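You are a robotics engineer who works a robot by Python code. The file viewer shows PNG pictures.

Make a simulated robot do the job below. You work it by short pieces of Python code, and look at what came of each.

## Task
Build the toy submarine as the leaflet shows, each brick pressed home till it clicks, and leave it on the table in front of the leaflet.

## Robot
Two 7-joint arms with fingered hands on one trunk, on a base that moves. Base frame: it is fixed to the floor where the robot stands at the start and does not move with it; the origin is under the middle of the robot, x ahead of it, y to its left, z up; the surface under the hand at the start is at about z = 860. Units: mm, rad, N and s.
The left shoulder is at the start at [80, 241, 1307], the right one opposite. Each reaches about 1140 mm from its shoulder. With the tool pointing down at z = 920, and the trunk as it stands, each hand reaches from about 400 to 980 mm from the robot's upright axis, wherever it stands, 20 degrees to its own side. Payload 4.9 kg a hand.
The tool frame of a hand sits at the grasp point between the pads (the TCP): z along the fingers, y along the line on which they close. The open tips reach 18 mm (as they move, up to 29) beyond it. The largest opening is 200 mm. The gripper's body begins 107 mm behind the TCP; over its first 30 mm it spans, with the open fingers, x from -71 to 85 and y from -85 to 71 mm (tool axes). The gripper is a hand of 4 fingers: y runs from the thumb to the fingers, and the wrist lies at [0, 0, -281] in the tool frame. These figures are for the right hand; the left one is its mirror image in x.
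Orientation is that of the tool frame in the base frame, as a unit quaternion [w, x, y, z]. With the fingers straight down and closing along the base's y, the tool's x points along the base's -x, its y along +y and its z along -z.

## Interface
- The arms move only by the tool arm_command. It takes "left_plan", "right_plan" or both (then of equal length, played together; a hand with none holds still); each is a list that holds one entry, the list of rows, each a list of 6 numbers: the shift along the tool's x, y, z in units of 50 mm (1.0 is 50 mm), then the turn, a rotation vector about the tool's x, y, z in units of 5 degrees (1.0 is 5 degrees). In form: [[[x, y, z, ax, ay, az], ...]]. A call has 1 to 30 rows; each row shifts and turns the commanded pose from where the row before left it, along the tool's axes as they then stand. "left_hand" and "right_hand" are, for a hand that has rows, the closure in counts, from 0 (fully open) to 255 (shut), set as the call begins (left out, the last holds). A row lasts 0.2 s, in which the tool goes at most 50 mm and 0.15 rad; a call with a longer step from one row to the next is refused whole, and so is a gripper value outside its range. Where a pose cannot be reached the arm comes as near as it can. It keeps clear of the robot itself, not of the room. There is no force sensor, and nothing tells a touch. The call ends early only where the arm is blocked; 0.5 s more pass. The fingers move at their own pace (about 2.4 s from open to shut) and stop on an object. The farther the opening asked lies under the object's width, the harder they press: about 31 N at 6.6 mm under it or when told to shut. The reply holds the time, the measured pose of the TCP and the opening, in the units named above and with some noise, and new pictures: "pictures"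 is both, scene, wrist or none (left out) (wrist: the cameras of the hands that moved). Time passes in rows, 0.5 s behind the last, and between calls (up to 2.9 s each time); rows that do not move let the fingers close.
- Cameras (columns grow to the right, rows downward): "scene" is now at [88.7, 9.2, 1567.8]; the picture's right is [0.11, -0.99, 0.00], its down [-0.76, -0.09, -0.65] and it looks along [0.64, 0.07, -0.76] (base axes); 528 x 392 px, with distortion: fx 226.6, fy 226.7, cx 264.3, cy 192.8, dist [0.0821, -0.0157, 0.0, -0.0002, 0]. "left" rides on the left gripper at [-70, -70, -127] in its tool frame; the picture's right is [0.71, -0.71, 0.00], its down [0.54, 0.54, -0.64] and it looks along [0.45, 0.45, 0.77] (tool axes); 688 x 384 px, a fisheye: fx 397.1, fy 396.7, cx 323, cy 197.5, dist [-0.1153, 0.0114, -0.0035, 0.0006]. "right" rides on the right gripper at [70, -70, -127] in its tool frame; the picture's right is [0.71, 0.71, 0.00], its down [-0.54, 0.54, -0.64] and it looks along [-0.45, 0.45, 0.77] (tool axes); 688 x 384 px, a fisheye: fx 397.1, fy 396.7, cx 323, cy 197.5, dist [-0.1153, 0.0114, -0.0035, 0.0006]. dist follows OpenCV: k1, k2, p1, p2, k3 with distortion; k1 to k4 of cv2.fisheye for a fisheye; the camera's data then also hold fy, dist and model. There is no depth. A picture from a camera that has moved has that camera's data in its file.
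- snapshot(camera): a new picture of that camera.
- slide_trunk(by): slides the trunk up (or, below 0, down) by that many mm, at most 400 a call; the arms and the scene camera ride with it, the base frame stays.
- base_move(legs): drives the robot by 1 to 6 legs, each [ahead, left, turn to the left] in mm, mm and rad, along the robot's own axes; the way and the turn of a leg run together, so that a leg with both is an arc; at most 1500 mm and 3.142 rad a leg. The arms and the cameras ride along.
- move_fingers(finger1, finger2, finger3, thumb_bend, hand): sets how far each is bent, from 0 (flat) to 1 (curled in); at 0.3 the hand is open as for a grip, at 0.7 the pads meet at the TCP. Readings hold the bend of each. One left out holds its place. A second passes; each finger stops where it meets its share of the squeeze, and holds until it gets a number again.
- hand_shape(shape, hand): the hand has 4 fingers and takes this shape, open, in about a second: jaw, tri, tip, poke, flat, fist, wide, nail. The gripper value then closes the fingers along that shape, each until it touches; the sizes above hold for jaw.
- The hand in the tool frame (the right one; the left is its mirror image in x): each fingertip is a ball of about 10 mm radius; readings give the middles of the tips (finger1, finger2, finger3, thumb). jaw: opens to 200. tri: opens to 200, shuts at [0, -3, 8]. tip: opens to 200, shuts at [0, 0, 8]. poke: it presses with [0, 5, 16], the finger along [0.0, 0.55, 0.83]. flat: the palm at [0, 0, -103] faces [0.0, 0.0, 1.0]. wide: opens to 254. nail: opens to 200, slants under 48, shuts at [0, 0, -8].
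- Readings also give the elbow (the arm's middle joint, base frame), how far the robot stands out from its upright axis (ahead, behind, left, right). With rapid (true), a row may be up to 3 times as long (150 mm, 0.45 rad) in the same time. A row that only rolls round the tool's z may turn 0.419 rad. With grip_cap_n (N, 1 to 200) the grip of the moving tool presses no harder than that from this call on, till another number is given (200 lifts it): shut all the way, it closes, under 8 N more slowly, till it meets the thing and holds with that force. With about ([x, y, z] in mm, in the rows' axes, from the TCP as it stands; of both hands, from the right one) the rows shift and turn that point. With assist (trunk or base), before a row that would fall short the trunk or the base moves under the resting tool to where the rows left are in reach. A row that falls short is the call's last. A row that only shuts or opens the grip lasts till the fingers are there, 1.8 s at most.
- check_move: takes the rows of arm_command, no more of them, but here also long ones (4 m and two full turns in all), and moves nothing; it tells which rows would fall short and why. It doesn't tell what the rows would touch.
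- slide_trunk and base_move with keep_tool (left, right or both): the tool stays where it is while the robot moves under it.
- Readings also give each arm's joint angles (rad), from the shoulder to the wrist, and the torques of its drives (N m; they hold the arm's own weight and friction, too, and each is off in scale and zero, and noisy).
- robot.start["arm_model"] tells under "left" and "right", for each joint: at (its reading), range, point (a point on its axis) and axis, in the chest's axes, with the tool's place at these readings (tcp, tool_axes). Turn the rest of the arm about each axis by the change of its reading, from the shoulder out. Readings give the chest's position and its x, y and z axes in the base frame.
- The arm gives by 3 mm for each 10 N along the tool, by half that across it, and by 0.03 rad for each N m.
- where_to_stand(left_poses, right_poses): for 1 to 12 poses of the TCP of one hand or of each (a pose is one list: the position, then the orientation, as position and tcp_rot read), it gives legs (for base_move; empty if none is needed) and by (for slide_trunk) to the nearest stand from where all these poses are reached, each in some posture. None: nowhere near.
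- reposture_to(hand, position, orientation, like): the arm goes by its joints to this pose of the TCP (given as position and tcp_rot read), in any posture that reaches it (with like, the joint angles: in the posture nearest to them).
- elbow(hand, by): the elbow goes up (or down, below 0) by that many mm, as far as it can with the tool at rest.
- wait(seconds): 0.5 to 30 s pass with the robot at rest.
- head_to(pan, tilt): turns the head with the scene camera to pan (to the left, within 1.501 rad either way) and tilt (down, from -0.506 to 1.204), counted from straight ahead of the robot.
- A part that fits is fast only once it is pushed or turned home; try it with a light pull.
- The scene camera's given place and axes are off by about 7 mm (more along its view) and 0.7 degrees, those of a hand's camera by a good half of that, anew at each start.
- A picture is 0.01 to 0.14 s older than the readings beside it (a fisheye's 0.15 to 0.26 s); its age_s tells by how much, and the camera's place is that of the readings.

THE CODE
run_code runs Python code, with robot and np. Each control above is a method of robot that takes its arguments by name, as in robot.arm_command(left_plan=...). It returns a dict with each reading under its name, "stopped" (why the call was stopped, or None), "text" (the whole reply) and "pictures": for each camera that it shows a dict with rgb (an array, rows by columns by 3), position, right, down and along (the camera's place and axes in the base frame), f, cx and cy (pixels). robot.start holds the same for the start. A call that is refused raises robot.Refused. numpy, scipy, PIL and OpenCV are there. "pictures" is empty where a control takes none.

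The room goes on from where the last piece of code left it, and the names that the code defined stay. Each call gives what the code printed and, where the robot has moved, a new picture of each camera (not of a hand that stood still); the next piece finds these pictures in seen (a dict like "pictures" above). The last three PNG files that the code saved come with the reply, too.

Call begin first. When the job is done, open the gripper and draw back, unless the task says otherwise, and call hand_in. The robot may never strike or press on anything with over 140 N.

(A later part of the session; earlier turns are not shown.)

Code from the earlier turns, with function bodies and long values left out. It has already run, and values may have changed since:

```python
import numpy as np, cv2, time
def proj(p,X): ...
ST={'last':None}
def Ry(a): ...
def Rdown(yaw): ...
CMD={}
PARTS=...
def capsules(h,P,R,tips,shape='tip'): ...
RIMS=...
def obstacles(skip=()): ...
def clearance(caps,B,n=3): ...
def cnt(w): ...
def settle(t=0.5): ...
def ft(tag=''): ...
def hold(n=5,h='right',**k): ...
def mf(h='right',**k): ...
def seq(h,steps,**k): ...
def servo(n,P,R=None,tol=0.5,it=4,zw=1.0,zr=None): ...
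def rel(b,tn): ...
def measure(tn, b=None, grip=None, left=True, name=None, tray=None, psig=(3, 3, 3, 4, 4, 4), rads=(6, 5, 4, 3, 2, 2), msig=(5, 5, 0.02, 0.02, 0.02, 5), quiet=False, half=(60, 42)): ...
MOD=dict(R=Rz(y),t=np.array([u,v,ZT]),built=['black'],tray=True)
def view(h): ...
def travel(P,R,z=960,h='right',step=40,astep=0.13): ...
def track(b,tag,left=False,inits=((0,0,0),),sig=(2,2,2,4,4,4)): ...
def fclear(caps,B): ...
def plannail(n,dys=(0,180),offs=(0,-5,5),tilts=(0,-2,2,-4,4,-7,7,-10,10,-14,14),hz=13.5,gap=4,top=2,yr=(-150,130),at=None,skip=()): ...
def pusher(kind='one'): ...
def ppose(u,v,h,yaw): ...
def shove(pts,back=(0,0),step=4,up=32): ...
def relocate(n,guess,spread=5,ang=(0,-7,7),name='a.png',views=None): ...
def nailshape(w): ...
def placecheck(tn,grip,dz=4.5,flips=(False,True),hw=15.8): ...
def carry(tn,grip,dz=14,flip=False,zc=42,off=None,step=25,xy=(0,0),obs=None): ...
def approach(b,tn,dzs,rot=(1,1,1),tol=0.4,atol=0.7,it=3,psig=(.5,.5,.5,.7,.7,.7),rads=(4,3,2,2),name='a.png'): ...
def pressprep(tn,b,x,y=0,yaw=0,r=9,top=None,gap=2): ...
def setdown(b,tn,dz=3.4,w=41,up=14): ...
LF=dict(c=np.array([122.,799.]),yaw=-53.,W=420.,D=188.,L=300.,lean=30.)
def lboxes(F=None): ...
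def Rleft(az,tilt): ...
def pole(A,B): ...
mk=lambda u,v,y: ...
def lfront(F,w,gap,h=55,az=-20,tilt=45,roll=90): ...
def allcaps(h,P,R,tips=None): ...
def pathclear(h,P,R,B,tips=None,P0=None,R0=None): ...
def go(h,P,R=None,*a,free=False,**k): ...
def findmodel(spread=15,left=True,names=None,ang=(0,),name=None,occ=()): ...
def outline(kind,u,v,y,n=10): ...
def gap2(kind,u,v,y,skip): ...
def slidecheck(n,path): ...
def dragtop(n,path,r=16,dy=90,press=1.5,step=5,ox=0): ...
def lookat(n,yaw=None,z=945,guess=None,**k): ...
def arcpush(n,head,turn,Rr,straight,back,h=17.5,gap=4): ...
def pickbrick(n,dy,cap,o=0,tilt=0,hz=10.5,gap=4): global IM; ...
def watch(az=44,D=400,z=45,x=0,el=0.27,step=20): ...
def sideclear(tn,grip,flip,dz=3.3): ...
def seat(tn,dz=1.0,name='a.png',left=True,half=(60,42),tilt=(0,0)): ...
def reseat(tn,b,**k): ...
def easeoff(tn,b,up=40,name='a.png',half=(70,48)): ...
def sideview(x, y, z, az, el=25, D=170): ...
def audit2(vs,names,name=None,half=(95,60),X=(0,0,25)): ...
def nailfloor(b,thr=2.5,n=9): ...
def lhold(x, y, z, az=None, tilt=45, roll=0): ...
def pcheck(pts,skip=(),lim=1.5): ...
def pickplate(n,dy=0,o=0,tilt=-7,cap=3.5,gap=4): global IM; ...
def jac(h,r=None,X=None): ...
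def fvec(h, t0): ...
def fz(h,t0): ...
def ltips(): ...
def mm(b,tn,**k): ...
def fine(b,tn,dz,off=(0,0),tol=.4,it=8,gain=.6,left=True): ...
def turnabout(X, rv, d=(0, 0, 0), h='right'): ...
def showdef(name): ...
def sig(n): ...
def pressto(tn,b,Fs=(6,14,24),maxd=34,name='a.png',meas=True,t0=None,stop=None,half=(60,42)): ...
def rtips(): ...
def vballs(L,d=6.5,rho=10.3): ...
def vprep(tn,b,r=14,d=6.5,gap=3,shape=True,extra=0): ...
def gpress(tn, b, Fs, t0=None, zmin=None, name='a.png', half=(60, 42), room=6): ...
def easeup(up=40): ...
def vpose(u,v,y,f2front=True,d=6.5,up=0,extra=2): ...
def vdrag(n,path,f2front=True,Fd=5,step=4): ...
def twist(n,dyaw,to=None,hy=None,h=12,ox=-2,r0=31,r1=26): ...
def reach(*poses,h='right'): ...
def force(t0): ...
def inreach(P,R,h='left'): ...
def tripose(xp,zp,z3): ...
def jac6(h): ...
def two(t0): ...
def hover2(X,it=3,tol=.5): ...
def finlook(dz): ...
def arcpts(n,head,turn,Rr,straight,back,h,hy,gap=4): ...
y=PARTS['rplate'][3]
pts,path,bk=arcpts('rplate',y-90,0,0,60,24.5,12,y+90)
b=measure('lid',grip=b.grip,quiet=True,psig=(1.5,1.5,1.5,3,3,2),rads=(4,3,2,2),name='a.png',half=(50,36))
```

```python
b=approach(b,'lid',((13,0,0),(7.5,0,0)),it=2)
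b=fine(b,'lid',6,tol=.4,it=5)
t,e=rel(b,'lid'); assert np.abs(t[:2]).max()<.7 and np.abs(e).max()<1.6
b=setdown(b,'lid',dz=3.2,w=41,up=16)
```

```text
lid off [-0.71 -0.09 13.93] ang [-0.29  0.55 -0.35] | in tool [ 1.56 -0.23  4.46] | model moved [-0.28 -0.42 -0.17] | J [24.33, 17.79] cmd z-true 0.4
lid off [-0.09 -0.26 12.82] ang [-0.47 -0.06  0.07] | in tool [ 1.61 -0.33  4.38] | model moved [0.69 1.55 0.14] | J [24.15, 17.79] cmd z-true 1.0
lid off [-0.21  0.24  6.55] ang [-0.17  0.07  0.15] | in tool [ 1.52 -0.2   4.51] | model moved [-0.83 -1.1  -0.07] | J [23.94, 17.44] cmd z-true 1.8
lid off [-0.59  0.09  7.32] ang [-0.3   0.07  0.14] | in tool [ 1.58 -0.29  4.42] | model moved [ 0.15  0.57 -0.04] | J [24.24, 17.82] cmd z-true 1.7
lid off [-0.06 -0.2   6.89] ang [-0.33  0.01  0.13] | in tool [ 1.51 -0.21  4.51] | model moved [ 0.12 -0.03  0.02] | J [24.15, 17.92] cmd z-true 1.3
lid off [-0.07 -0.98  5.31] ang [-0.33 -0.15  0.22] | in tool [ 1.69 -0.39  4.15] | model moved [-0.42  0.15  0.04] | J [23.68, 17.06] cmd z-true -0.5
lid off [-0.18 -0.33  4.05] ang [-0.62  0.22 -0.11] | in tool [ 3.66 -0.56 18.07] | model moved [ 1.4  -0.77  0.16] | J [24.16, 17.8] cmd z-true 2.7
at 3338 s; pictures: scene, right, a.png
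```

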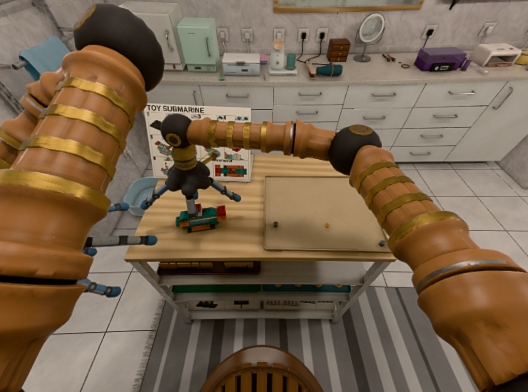

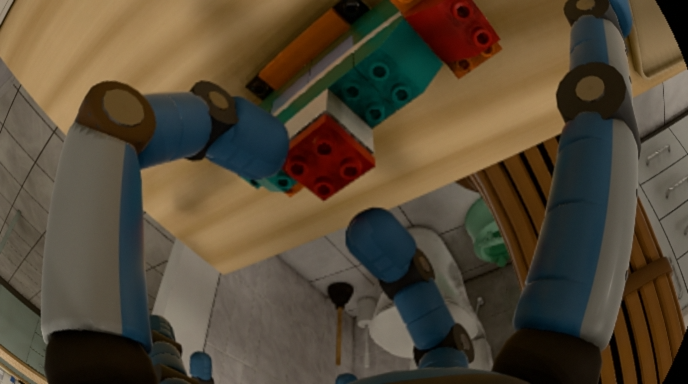

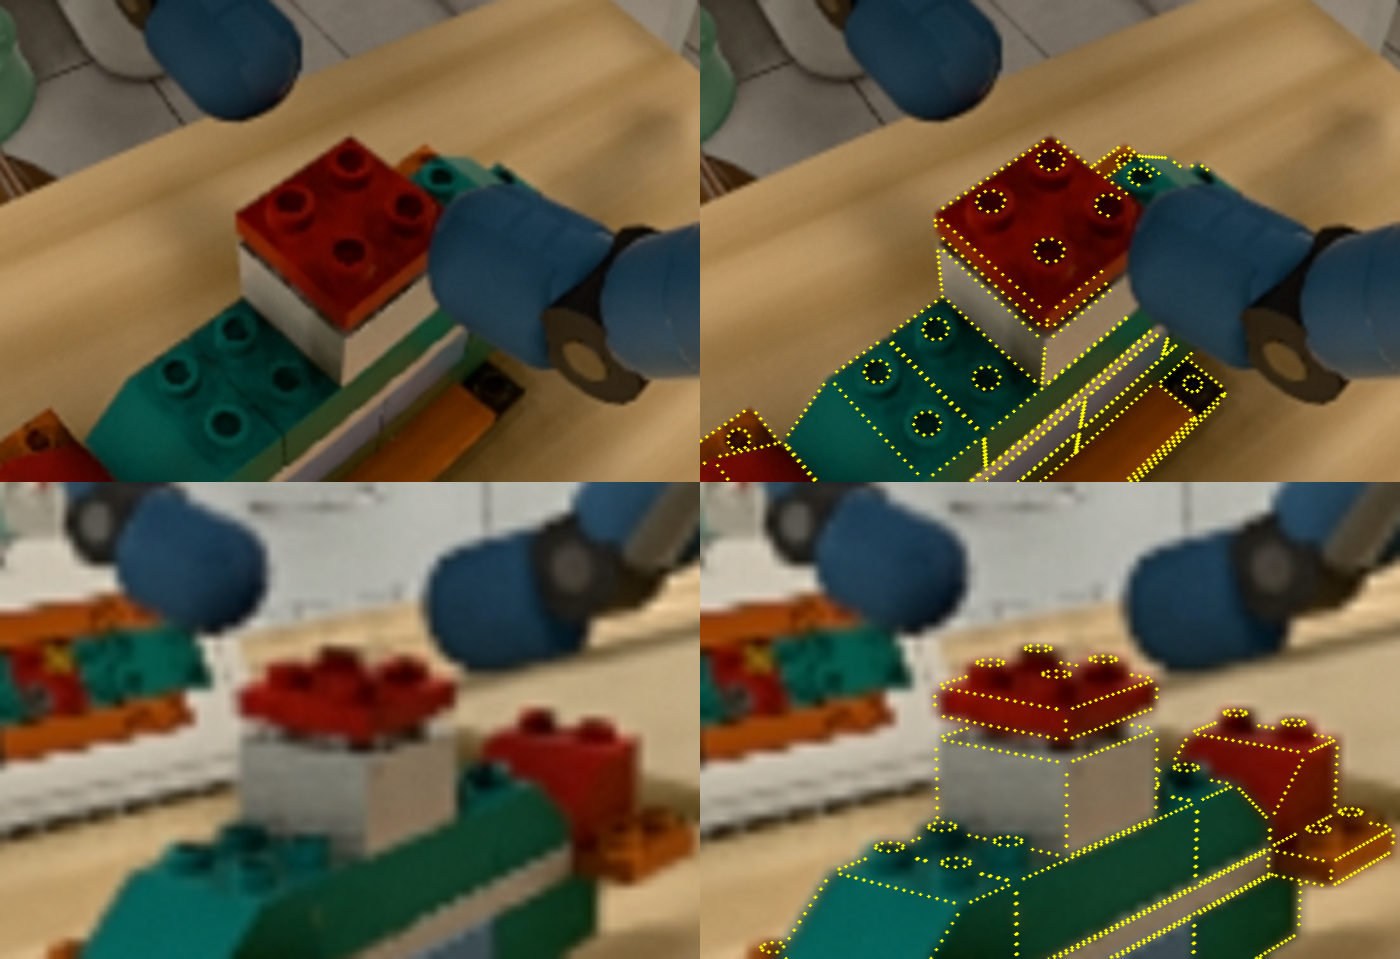

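```python
b=pressprep('lid',b,0,-10,yaw=0,r=9,gap=0)
print(rtips()[[1,3]])
b=gpress('lid',b,(7,16,27),room=8)
```

```text
[0.0, 0.7, 0.1, 0.7] f2 [0.7, 10.6, 8.4] th [-0.4, -9.8, 7.9]
lid off [-0.09 -0.32  3.91] ang [-0.71  0.75 -0.19] | in tool [-1.06 11.14 45.18] | model moved [-0.72  0.53  0.04] | J [25.02, 17.31] cmd z-true 1.3
lid off [-0.07 -0.31  3.89] ang [-0.4   0.88 -0.25] | in tool [-1.02  9.81 30.25] | model moved [-0.21  0.01 -0.09] | J [25.08, 17.33] cmd z-true 0.3
lid off [-0.08 -0.26  3.86] ang [-0.32  0.92 -0.31] | in tool [-0.65  9.48 29.68] | model moved [-0.    0.69  0.02] | J [24.73, 17.18] cmd z-true 0.2
tips at [ -0.3   -9.66 115.06]
[[ -0.37   0.29 114.94]
 [ -0.22 -19.61 115.18]]
lid off [-0.06 -0.21  3.3 ] ang [ 0.69  0.99 -0.17] | in tool [-0.43 10.   25.45] | model moved [ 0.53 -0.15 -0.02] | J [22.27, 13.88] cmd z-true -2.4
   down 7.4 F 7.9 room 9.2 thumb [ -0.01 -20.07 110.38] f2 [  0.34  -0.37 110.16]
lid off [ 0.04 -0.13  0.41] ang [0.06 0.62 0.09] | in tool [ 0.25  8.75 23.48] | model moved [ 0.31 -0.77  0.15] | J [19.39, 10.02] cmd z-true -6.3
   down 16.1 F 17.1 room 4.9 thumb [ -0.04 -18.64 104.12] f2 [  0.3   -1.05 106.19]
lid off [ 0.07 -0.24  0.29] ang [-0.24  0.49 -0.06] | in tool [ 0.25  8.15 22.88] | model moved [1.17 0.53 0.18] | J [16.43, 6.47] cmd z-true -10.1
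   down 20.7 F 26.4 room 5.0 thumb [ -0.04 -18.17 103.37] f2 [  1.1   -2.19 106.56]
at 3356 s; pictures: scene, right, a.png
```

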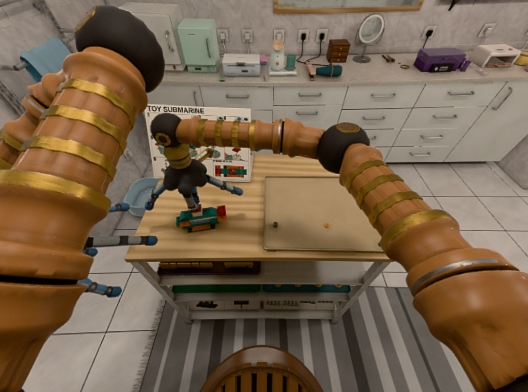

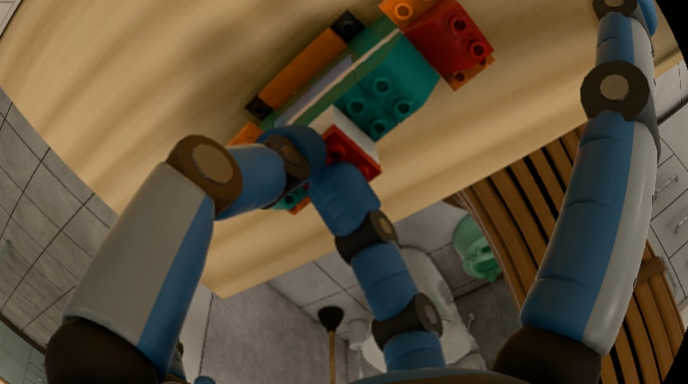

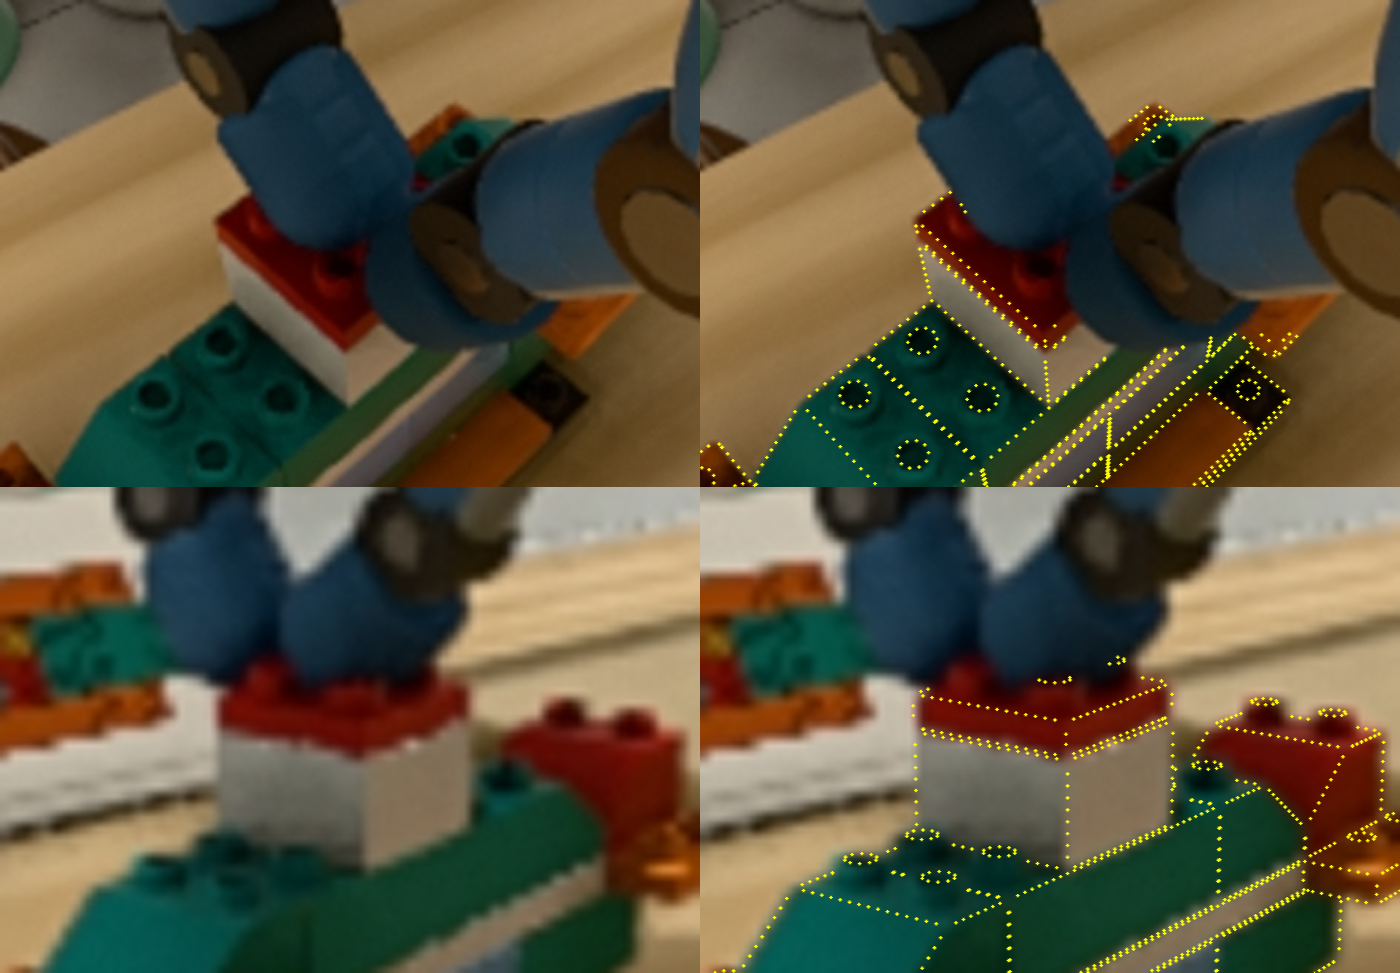

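```python
b=gpress('lid',b,(34,),t0=ST['t0'])
easeup(35)
go('right',CMD['right'][0]+MOD['R']@[15,10,0],quiet=True); settle()
vs=findmodel(spread=8)
b=seat('lid',0.2,half=(60,42),name=None)
MOD['built'].append('lid')
import os; print([f for f in sorted(os.listdir('.')) if f.endswith('.png')])
print(LF, obstacles([])['leaflet'])
```

```text
lid off [-0.06 -0.24  0.33] ang [-0.28  0.78 -0.01] | in tool [ 0.61  7.12 21.85] | model moved [-0.24  0.06  0.05] | J [14.19, 3.79] cmd z-true -12.7
   down 3.6 F 33.1 room 4.0 thumb [  1.5  -15.85 103.98] f2 [  0.43  -0.87 106.28]
model scores [49, 44, 35, 35] final 74 moved [-3.76  3.51] at [128.06 664.5  860.77] yaw 100.7
lid off [ 0.09 -0.06  0.15] ang [-1.38 -0.4  -0.2 ] | in tool [16.19 -0.73 62.1 ] | model moved [ 1.9  -3.49 -0.17] | J [24.58, 17.27] cmd z-true 0.0
['a.png', 'b.png', 'c.png']
{'c': array([345.81, 489.9 ]), 'yaw': -4.019519616575969, 'W': 420.0, 'D': 188.0, 'L': 300.0, 'lean': 30.0} (array([[ 0.86,  0.07,  0.5 ],
       [-0.06,  1.  , -0.04],
       [-0.5 ,  0.  ,  0.87]]), array([437.34, 693.99, 993.7 ]), array([  3., 210., 152.]))
at 3367 s; pictures: scene, right, a.png
```

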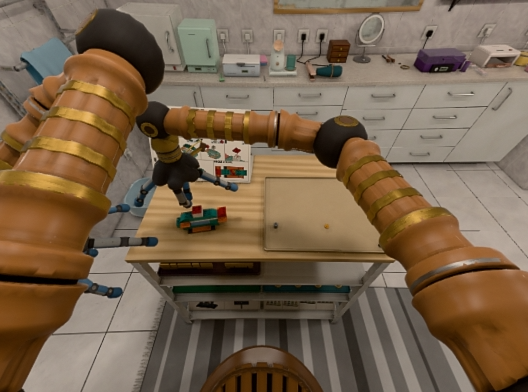

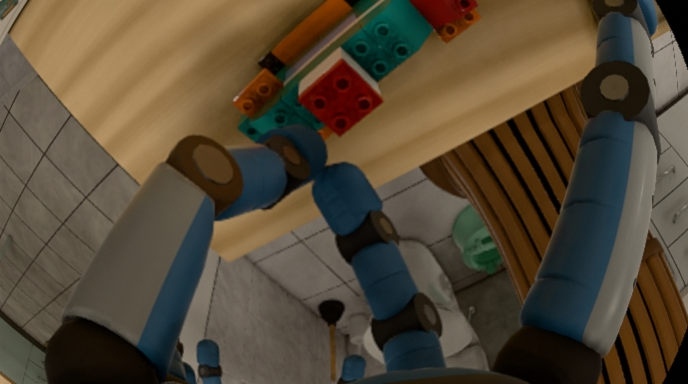

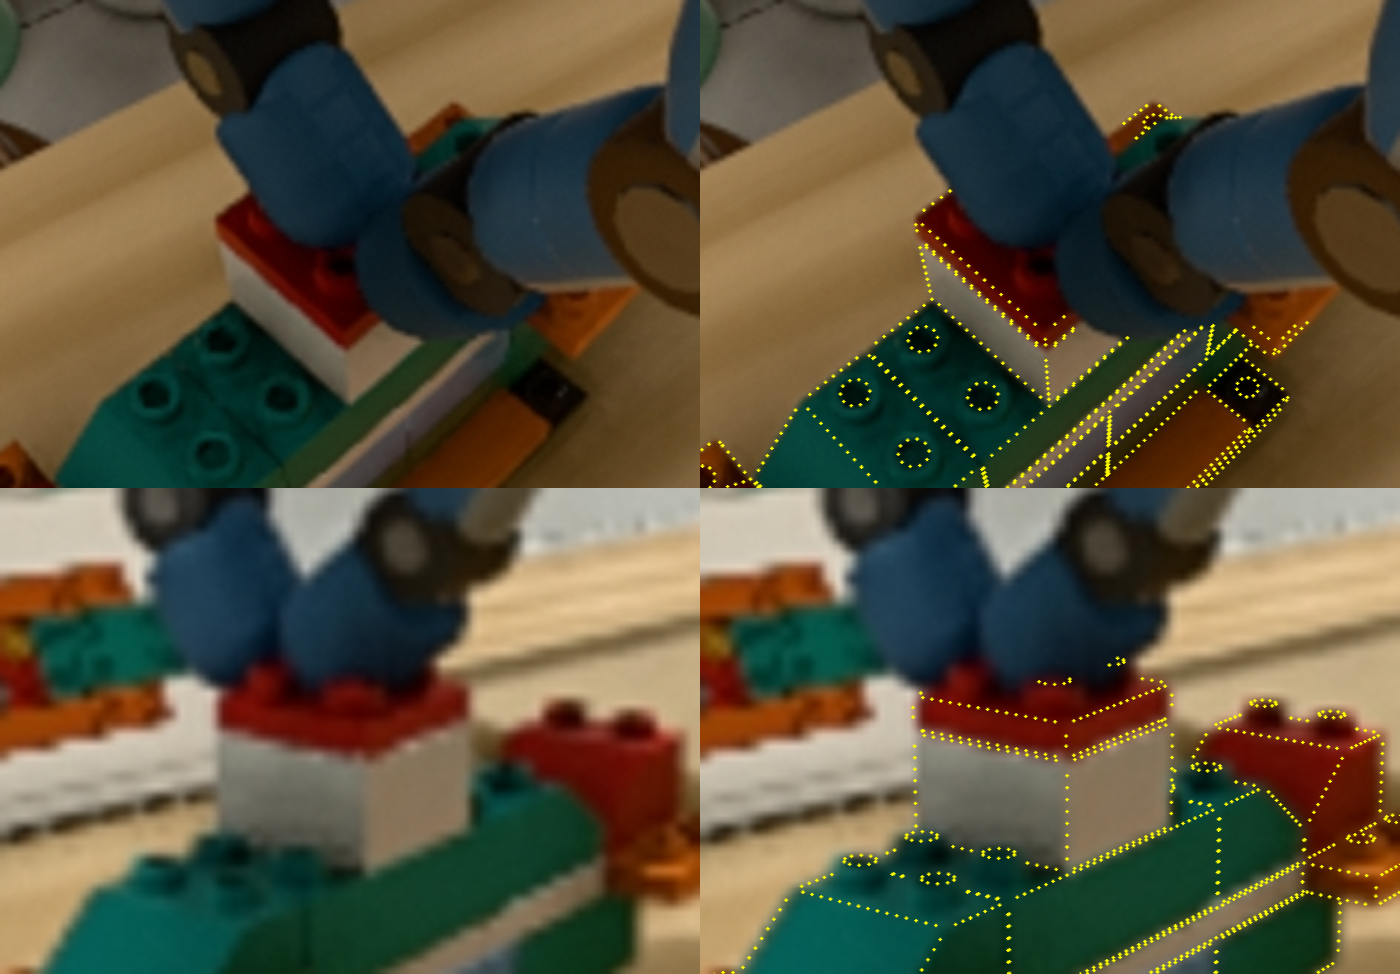

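```python
go('right',CMD['right'][0]+[0,0,30],quiet=True,step=25)
go('right',[170,600,1040],Rdown(0),quiet=True)
R=Ry(-14)@Rdown(-45); P=np.array([225,600,1010.])
print(pathclear('right',P,R,lboxes()), clearance('right',P,R) if False else '')
print(min(min(a[2],b_[2])-r for a,b_,r in allcaps('right',P,R)))
assert pathclear('right',P,R,lboxes())[0]>35
go('right',P,R,quiet=True,step=25); settle()
v=view('right'); print(v.keys())
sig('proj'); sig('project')
```

```text
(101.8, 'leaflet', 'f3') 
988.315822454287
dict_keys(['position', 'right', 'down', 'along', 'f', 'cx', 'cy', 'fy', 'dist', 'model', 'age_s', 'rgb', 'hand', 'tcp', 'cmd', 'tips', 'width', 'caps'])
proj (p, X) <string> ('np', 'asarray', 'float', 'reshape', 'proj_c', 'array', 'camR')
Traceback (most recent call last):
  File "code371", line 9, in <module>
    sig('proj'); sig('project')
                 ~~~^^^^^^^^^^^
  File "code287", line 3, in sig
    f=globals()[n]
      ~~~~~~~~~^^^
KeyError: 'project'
at 3374 s; pictures: scene, right
```

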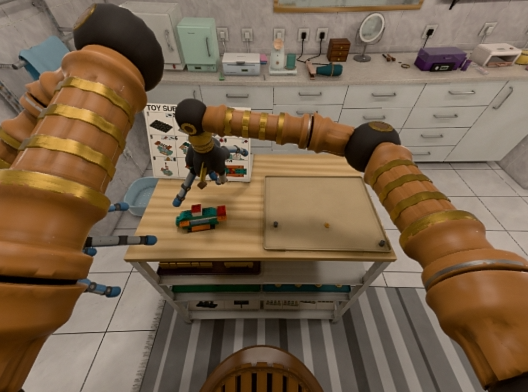

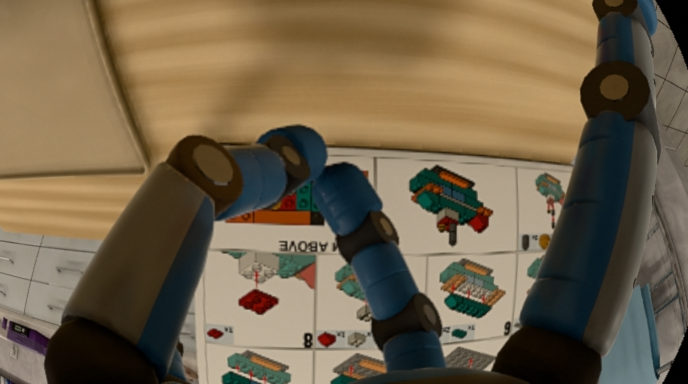

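```python
mf(finger2=0.2,thumb_bend=0.2); settle(1.5); ST['push']=None
v=view('right')
Rl,c,hs=obstacles([])['leaflet']
s=3.2; yy,zz=np.meshgrid(np.arange(215,-215,-1/s),np.arange(40,-160,-1/s))
X=c+(np.c_[np.full(yy.size,-2.),yy.ravel(),zz.ravel()])@Rl.T
uv=np.asarray(proj(v,X))[:,:2].astype(np.float32)
import cv2
from PIL import Image
im=cv2.remap(v['rgb'],uv[:,0].reshape(yy.shape),uv[:,1].reshape(yy.shape),cv2.INTER_CUBIC)
Image.fromarray(np.clip(im*1.35,0,255).astype(np.uint8)).save('a.png')
```

```text
at 3376 s; pictures: scene, right, a.png
```

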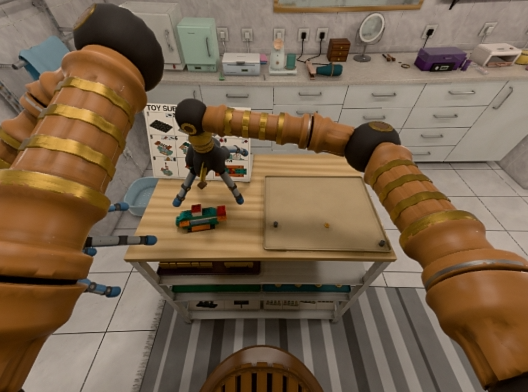

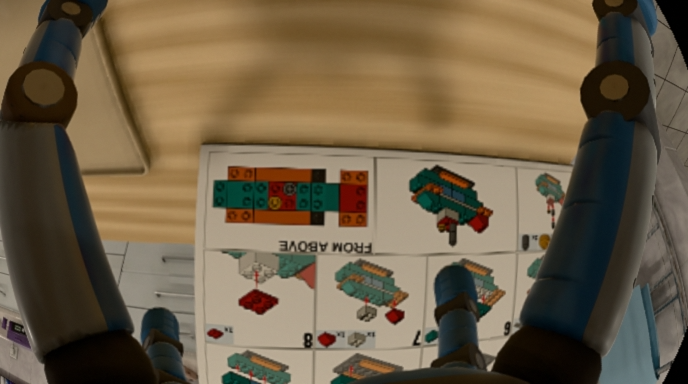

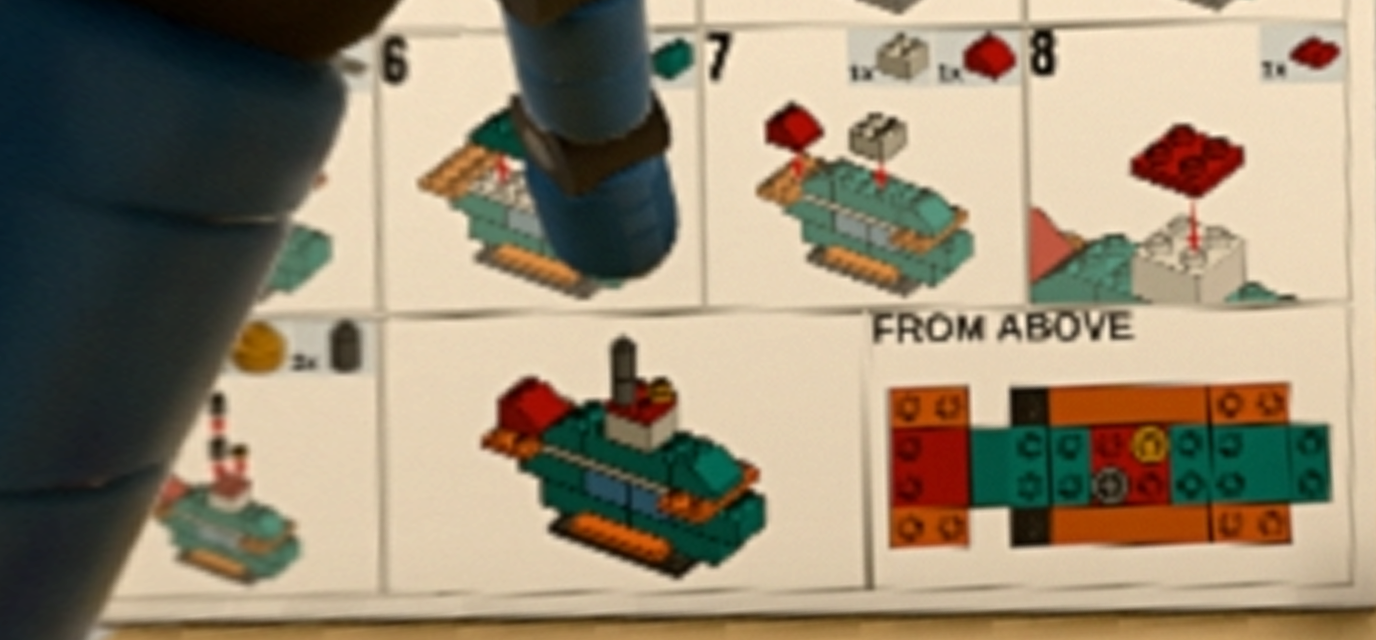

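```python
go('right',[170,560,1040],Rdown(-10),quiet=True,step=25)
go('right',[140,330,1000],Rdown(0),quiet=True)
pusher(10.5)
lookat('yellow',yaw=0,name=None)
pts,path,bk=arcpts('yellow',180,0,0,46,13,11.8,0,gap=5)
print(pts); slidecheck('yellow',path); pcheck(pts,['yellow'])
shove(pts,bk)
lookat('yellow',yaw=0,guess=path[-1])
```

```text
pusher [[153.6, 0.2, -19.9], [0.0, 18.0, 10.3], [-138.7, -0.1, -10.1], [0.5, -11.8, 7.6]]
yellow score 33 [119.02 194.03   0.  ] misfit {}
[(137.0, 194.0, 11.8, 0.0), (132.0, 194.0, 11.8, 0.0), (86.0, 194.0, 11.8, 0.0)]
yellow [ 73. 194.   0.] (45.5, 'rimN')
push clearance (0.3, 'yellow', 1, [137.0, 194.0, 12.0, 0.0])
Traceback (most recent call last):
  File "code373", line 6, in <module>
    print(pts); slidecheck('yellow',path); pcheck(pts,['yellow'])
                                           ~~~~~~^^^^^^^^^^^^^^^^
  File "code266", line 7, in pcheck
    print('push clearance',worst); assert worst[0]>=lim
                                          ^^^^^^^^^^^^^
AssertionError
at 3386 s; pictures: scene, right
```

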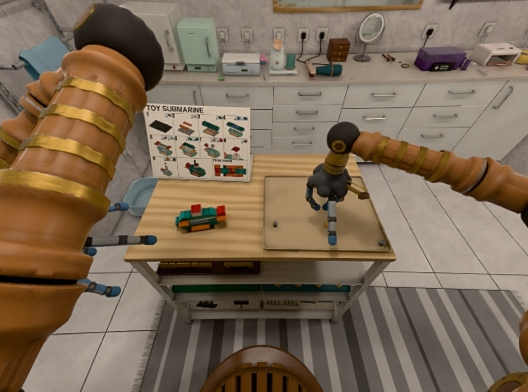

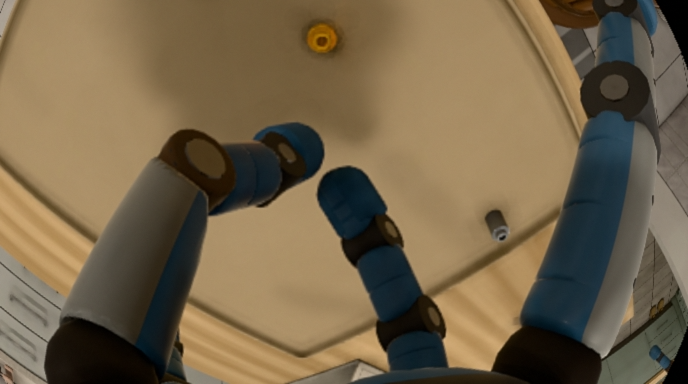

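```python
pusher(9.5)
pts,path,bk=arcpts('yellow',180,0,0,46,13,11.8,0,gap=9)
pcheck(pts,['yellow'])
shove(pts,bk)
lookat('yellow',yaw=0,guess=path[-1])
```

```text
pusher [[153.6, 0.2, -19.9], [-0.4, 10.4, 7.7], [-138.7, -0.1, -10.1], [-0.4, -9.9, 7.9]]
push clearance (3.9, 'yellow', 1, [141.0, 194.0, 12.0, 0.0])
servo 1 true-P [ 0.01  0.53 -1.27] [1.27, 19.02, 16.79, 2.23] misfit {}
servo 1 true-P [ 0.72 -0.87 -0.16] [1.03, 18.42, 16.42, 2.15] misfit {}
yellow score 29 [ 73.06 193.65   0.  ] misfit {}
at 3402 s; pictures: scene, right, a.png
```

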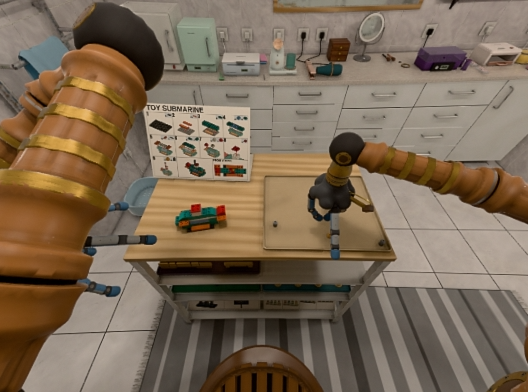

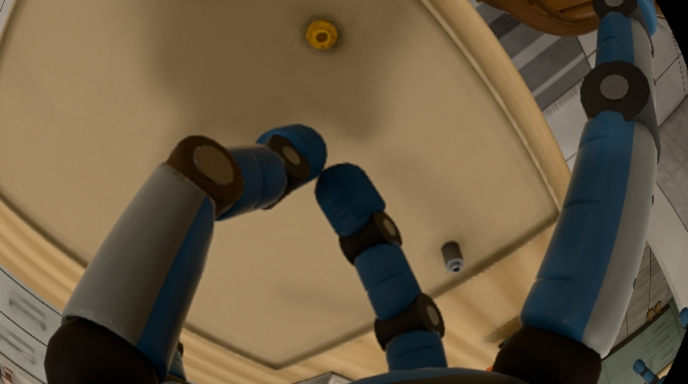

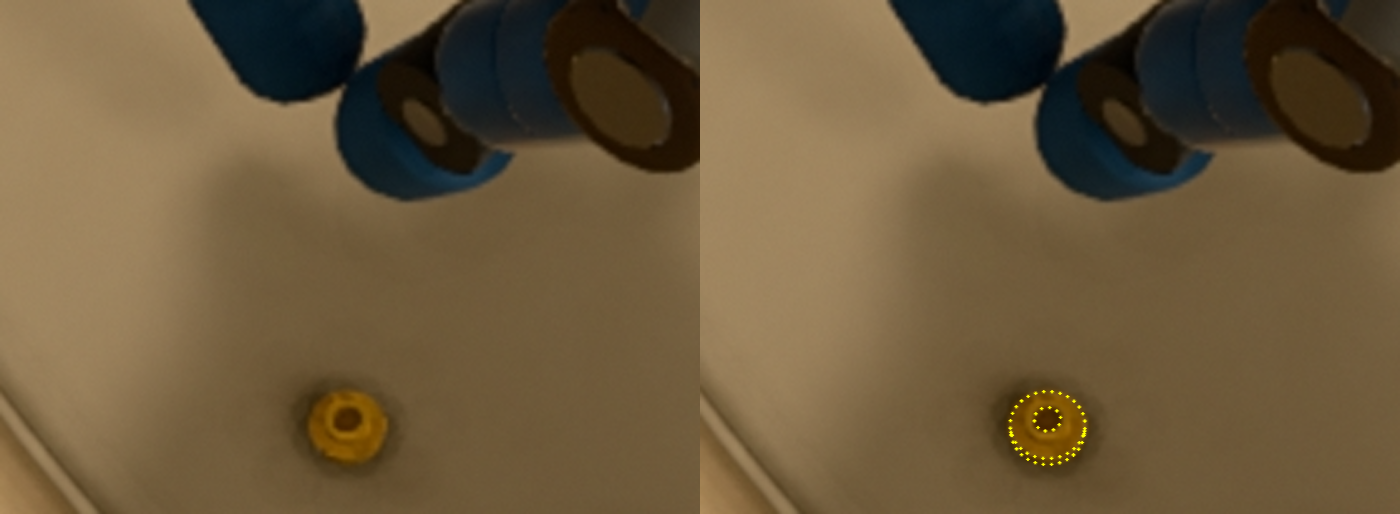

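```python
lookat('greyA',yaw=25,name=None)
pts,path,bk=arcpts('greyA',205,0,0,48,14.8,12.2,25,gap=9)
print(pts); slidecheck('greyA',path); pcheck(pts,['greyA'])
shove(pts,bk,step=3)
lookat('greyA',yaw=0,guess=path[-1],name='b.png')
lookat('greyB',yaw=60)
```

```text
greyA score 21 [117.52 383.02   0.  ] misfit {}
[(139.1, 393.1, 12.2, 25.0), (130.9, 389.3, 12.2, 25.0), (87.4, 369.0, 12.2, 25.0)]
greyA [ 74.  362.7   0. ] (35.2, 'rimL')
push clearance (4.2, 'greyA', 1, [139.0, 393.0, 12.0, 25.0])
servo 1 true-P [ 0.27 -0.08  0.2 ] [1.33, 20.11, 17.06, 1.73] misfit {}
servo 1 true-P [-0.18 -1.13  3.19] [1.31, 20.01, 16.88, 2.3] misfit {}
greyA score 19 [ 73.45 363.53   0.  ] misfit {}
greyB score 18 [43.9  25.27  0.  ] misfit {}
at 3422 s; pictures: scene, right, b.png, a.png
```

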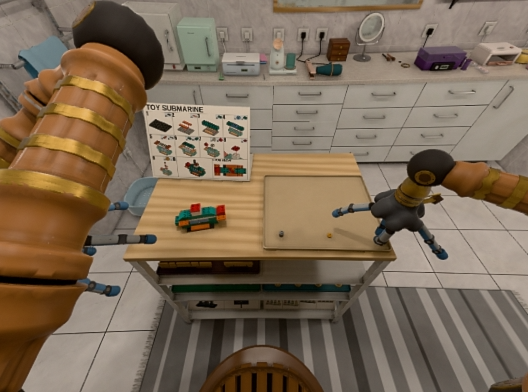

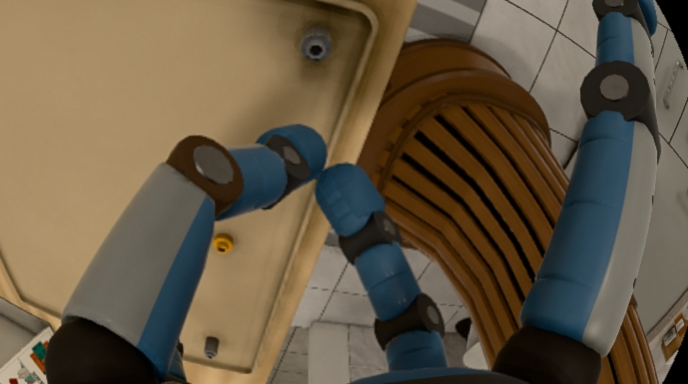

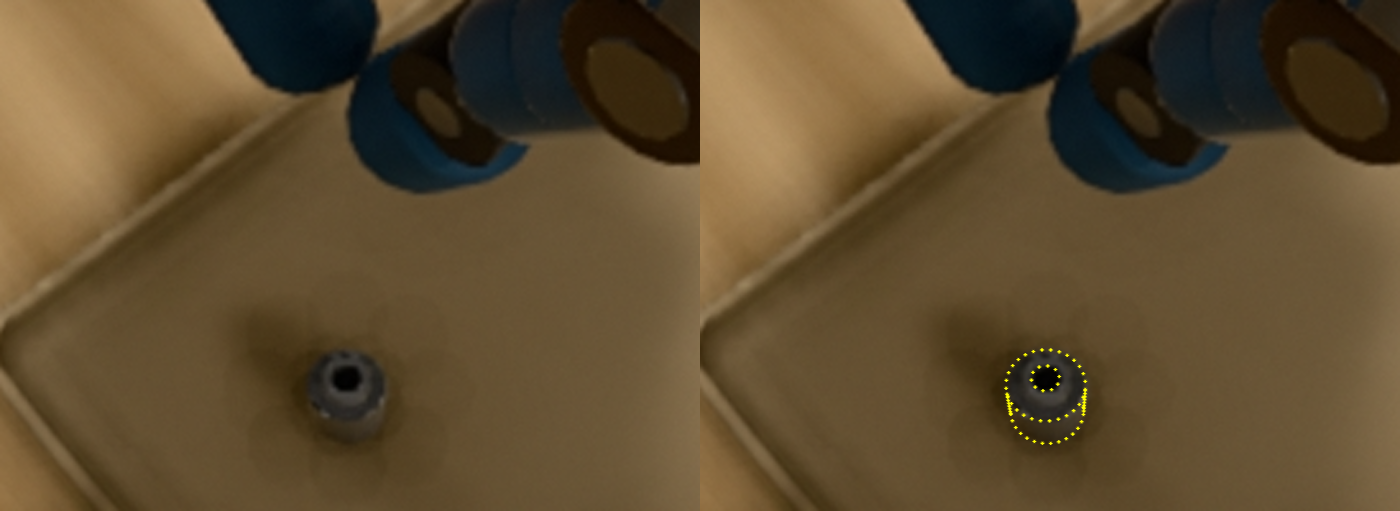

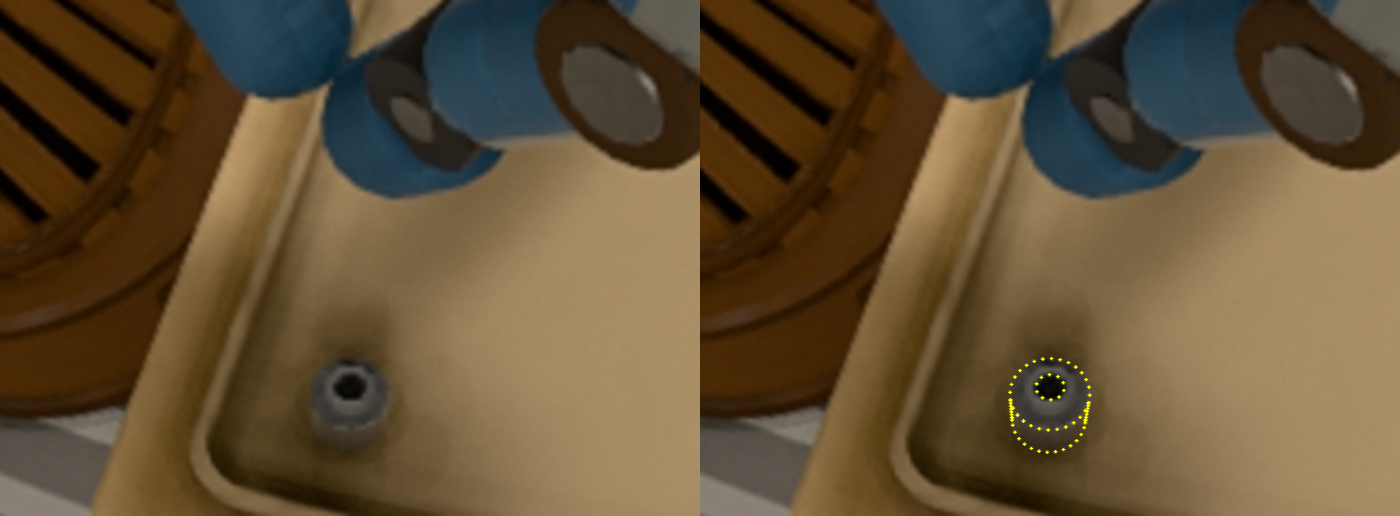

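```python
k,u,v,_=PARTS['greyB']
pts=[(u-17.3,v,15.2,0.),(u-12,v,14,0.),(u-6,v+.5,12.8,0.),(u+17.5,v+3,12.8,5.)]
tips=np.array(ST['last']['right_fingertips']); print(tips)
for w in pts:
    P,R=ppose(*w); print(np.round(w,1),fclear([(a,b_,r-.5) for a,b_,r in capsules('right',P,R,tips)],RIMS))
P,R=ppose(*pts[0]); travel(P+[-3,0,40],R,z=945); servo(None,P+[0,0,24],R,it=3,tol=.5); servo(None,P+[0,0,12],R,it=2,tol=.5); servo(None,P,R,it=2,tol=.6); off=CMD['right'][0]-P
relocate('greyB',(u,v,0),spread=2,name='b.png')
for w in pts[1:]:
    P,R=ppose(*w); go('right',P+off,R,step=2.5,astep=.04,quiet=True)
seq('right',[[-3,0,1],[0,0,10],[0,0,22]]); settle()
lookat('greyB',yaw=60,guess=(u+32,v+4,0))
```

```text
[[ 153.6    0.2  -19.9]
 [   0.4    9.8    8.2]
 [-138.7   -0.1  -10.1]
 [   0.1  -10.4    9.6]]
[26.6 25.3 15.2  0. ] [(99, ''), (-0.1, 'rimN'), (23.3, 'rimR'), (-0.4, 'rimN')]
[31.9 25.3 14.   0. ] [(99, ''), (4.0, 'rimN'), (22.5, 'rimR'), (0.9, 'rimR')]
[37.9 25.8 12.8  0. ] [(95.6, 'rimN'), (9.4, 'rimN'), (22.1, 'rimR'), (0.8, 'rimR')]
[61.4 28.3 12.8  5. ] [(77.5, 'rimN'), (24.2, 'rimR'), (34.2, 'rimR'), (3.3, 'rimR')]
servo 1 true-P [ 0.38  0.21 -0.29] [1.02, 17.37, 15.26, 1.79] misfit {}
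servo 1 true-P [-1.21  0.98  0.86] [0.89, 17.52, 15.53, 2.2] misfit {}
servo 1 true-P [ 0.19 -0.66 -1.4 ] [1.05, 17.24, 15.46, 2.42] misfit {}
greyB score 7 [43.22 25.66  0.  ] misfit {}
greyB score 19 [77.19 28.32  0.  ] misfit {}
at 3440 s; pictures: scene, right, b.png, a.png
```

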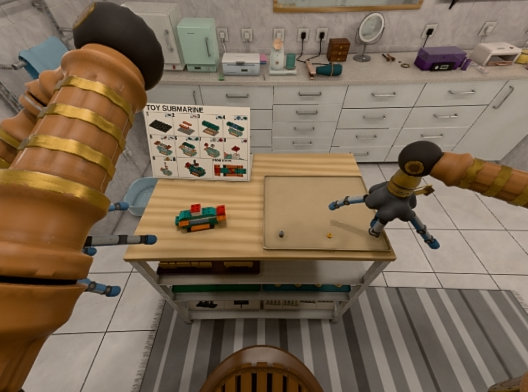

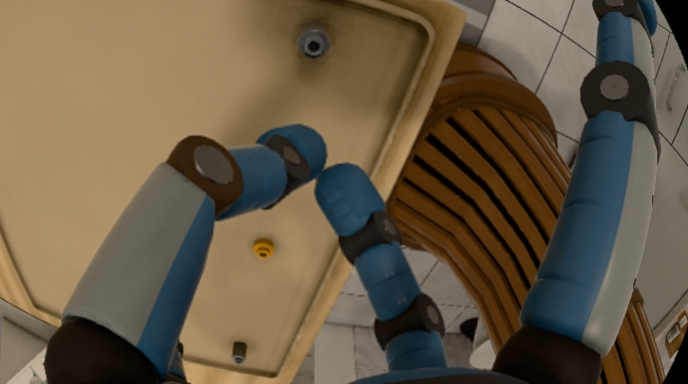

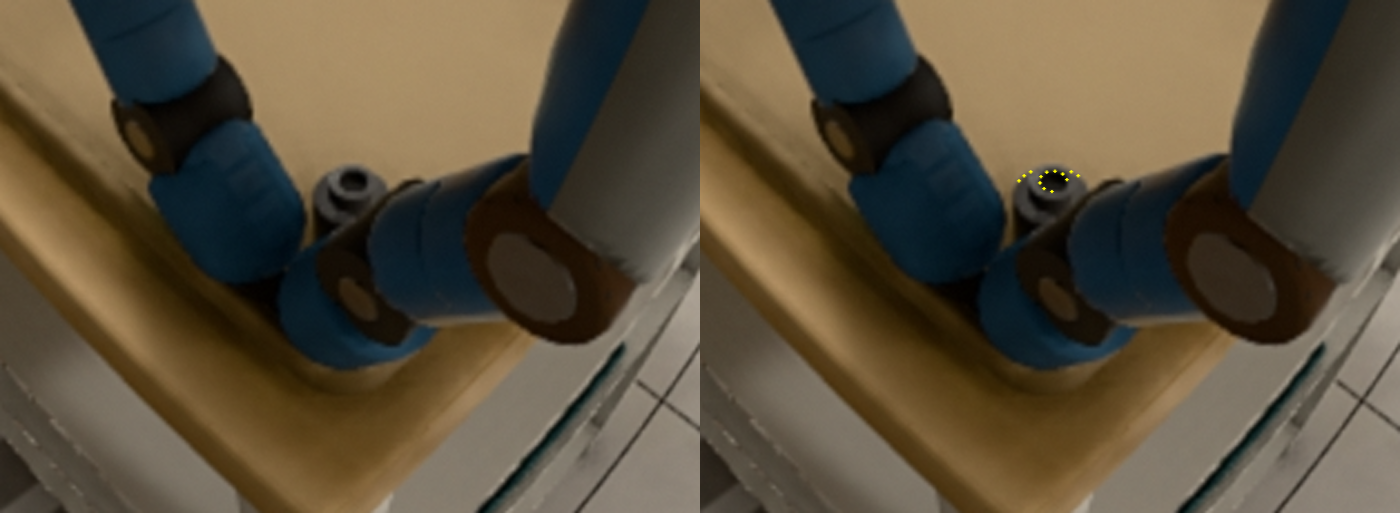

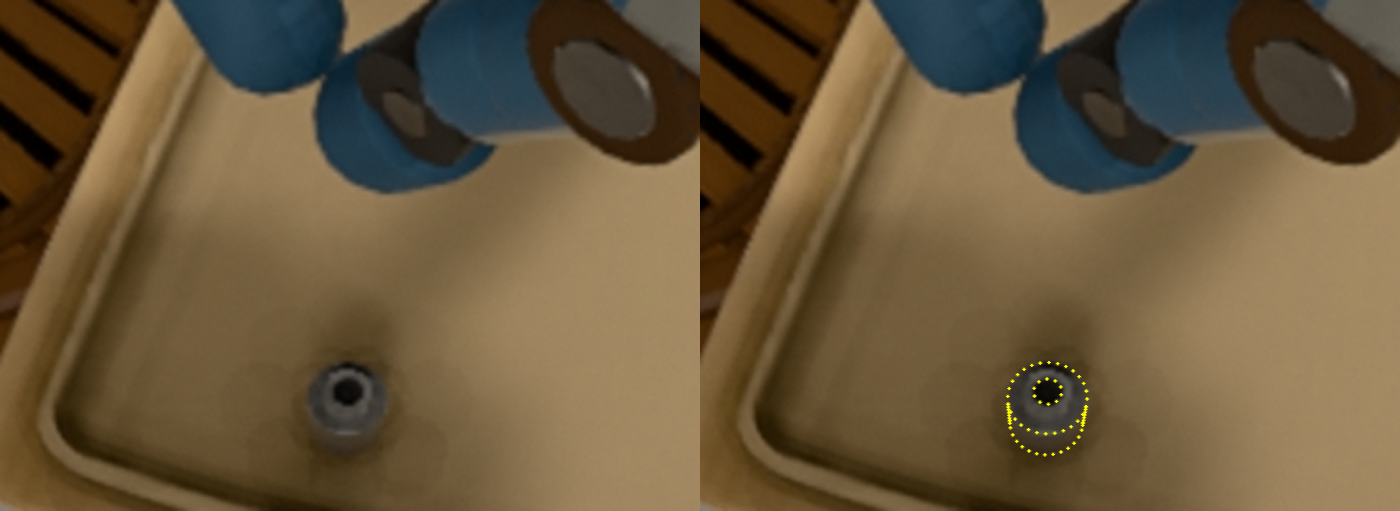

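```python
go('right',[75,170,960],Rdown(0),quiet=True)
nailshape(23.4); ft()
def tipview(name='a.png',extra=None,half=(34,24)):
    v=view('right'); P,R=v['tcp']; t=np.array(ST['last']['right_fingertips']); X=P+R@[0,0,-4]
    c=np.asarray(proj(v,X))[0,:2]; S=5; x0,y0=int(c[0])-80,int(c[1])-60
    im=cv2.resize(v['rgb'][y0:y0+120,x0:x0+160],None,fx=S,fy=S,interpolation=cv2.INTER_CUBIC); im=np.clip(im*1.4,0,255).astype(np.uint8); raw=im.copy()
    for i in (1,3):
        C=P+R@t[i]; d=C-np.array(v['position']); d/=np.linalg.norm(d); e1=np.cross(d,[0,0,1]); e1/=np.linalg.norm(e1); e2=np.cross(d,e1)
        a=np.linspace(0,6.28,40)[:,None]; Q=np.vstack([C,C+10*(np.cos(a)*e1+np.sin(a)*e2)])
        for q in np.asarray(proj(v,Q))[:,:2]: cv2.circle(im,(int((q[0]-x0+.5)*S),int((q[1]-y0+.5)*S)),2,(255,255,0),-1)
    return np.hstack([raw,im])
A=tipview()
hold(8,hand=cnt(5.4),grip_cap_n=3.5); ft(); hold(8); ft()
B=tipview()
Image.fromarray(np.vstack([A,B])).save('a.png')
```

```text
3449.6 nail 24.0 [0.0, 0.71, 0.0, 0.6] [[145.7, -0.3, -13.7], [1.4, 20.1, -8.2], [-146.8, -0.5, -14.7], [-0.1, -20.8, -8.1]]
 3452.2 nail 6.2 [0.0, 0.74, 0.0, 0.63] [[145.7, -0.3, -13.7], [-0.7, 12.1, -8.7], [-145.7, -0.5, -13.3], [-0.1, -12.9, -8.0]]
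 3453.9 nail 6.2 [0.0, 0.74, 0.0, 0.63] [[145.7, -0.3, -13.7], [-0.7, 12.1, -8.7], [-145.7, -0.5, -13.3], [-0.1, -12.9, -8.0]]
at 3454 s; pictures: scene, right, a.png
```

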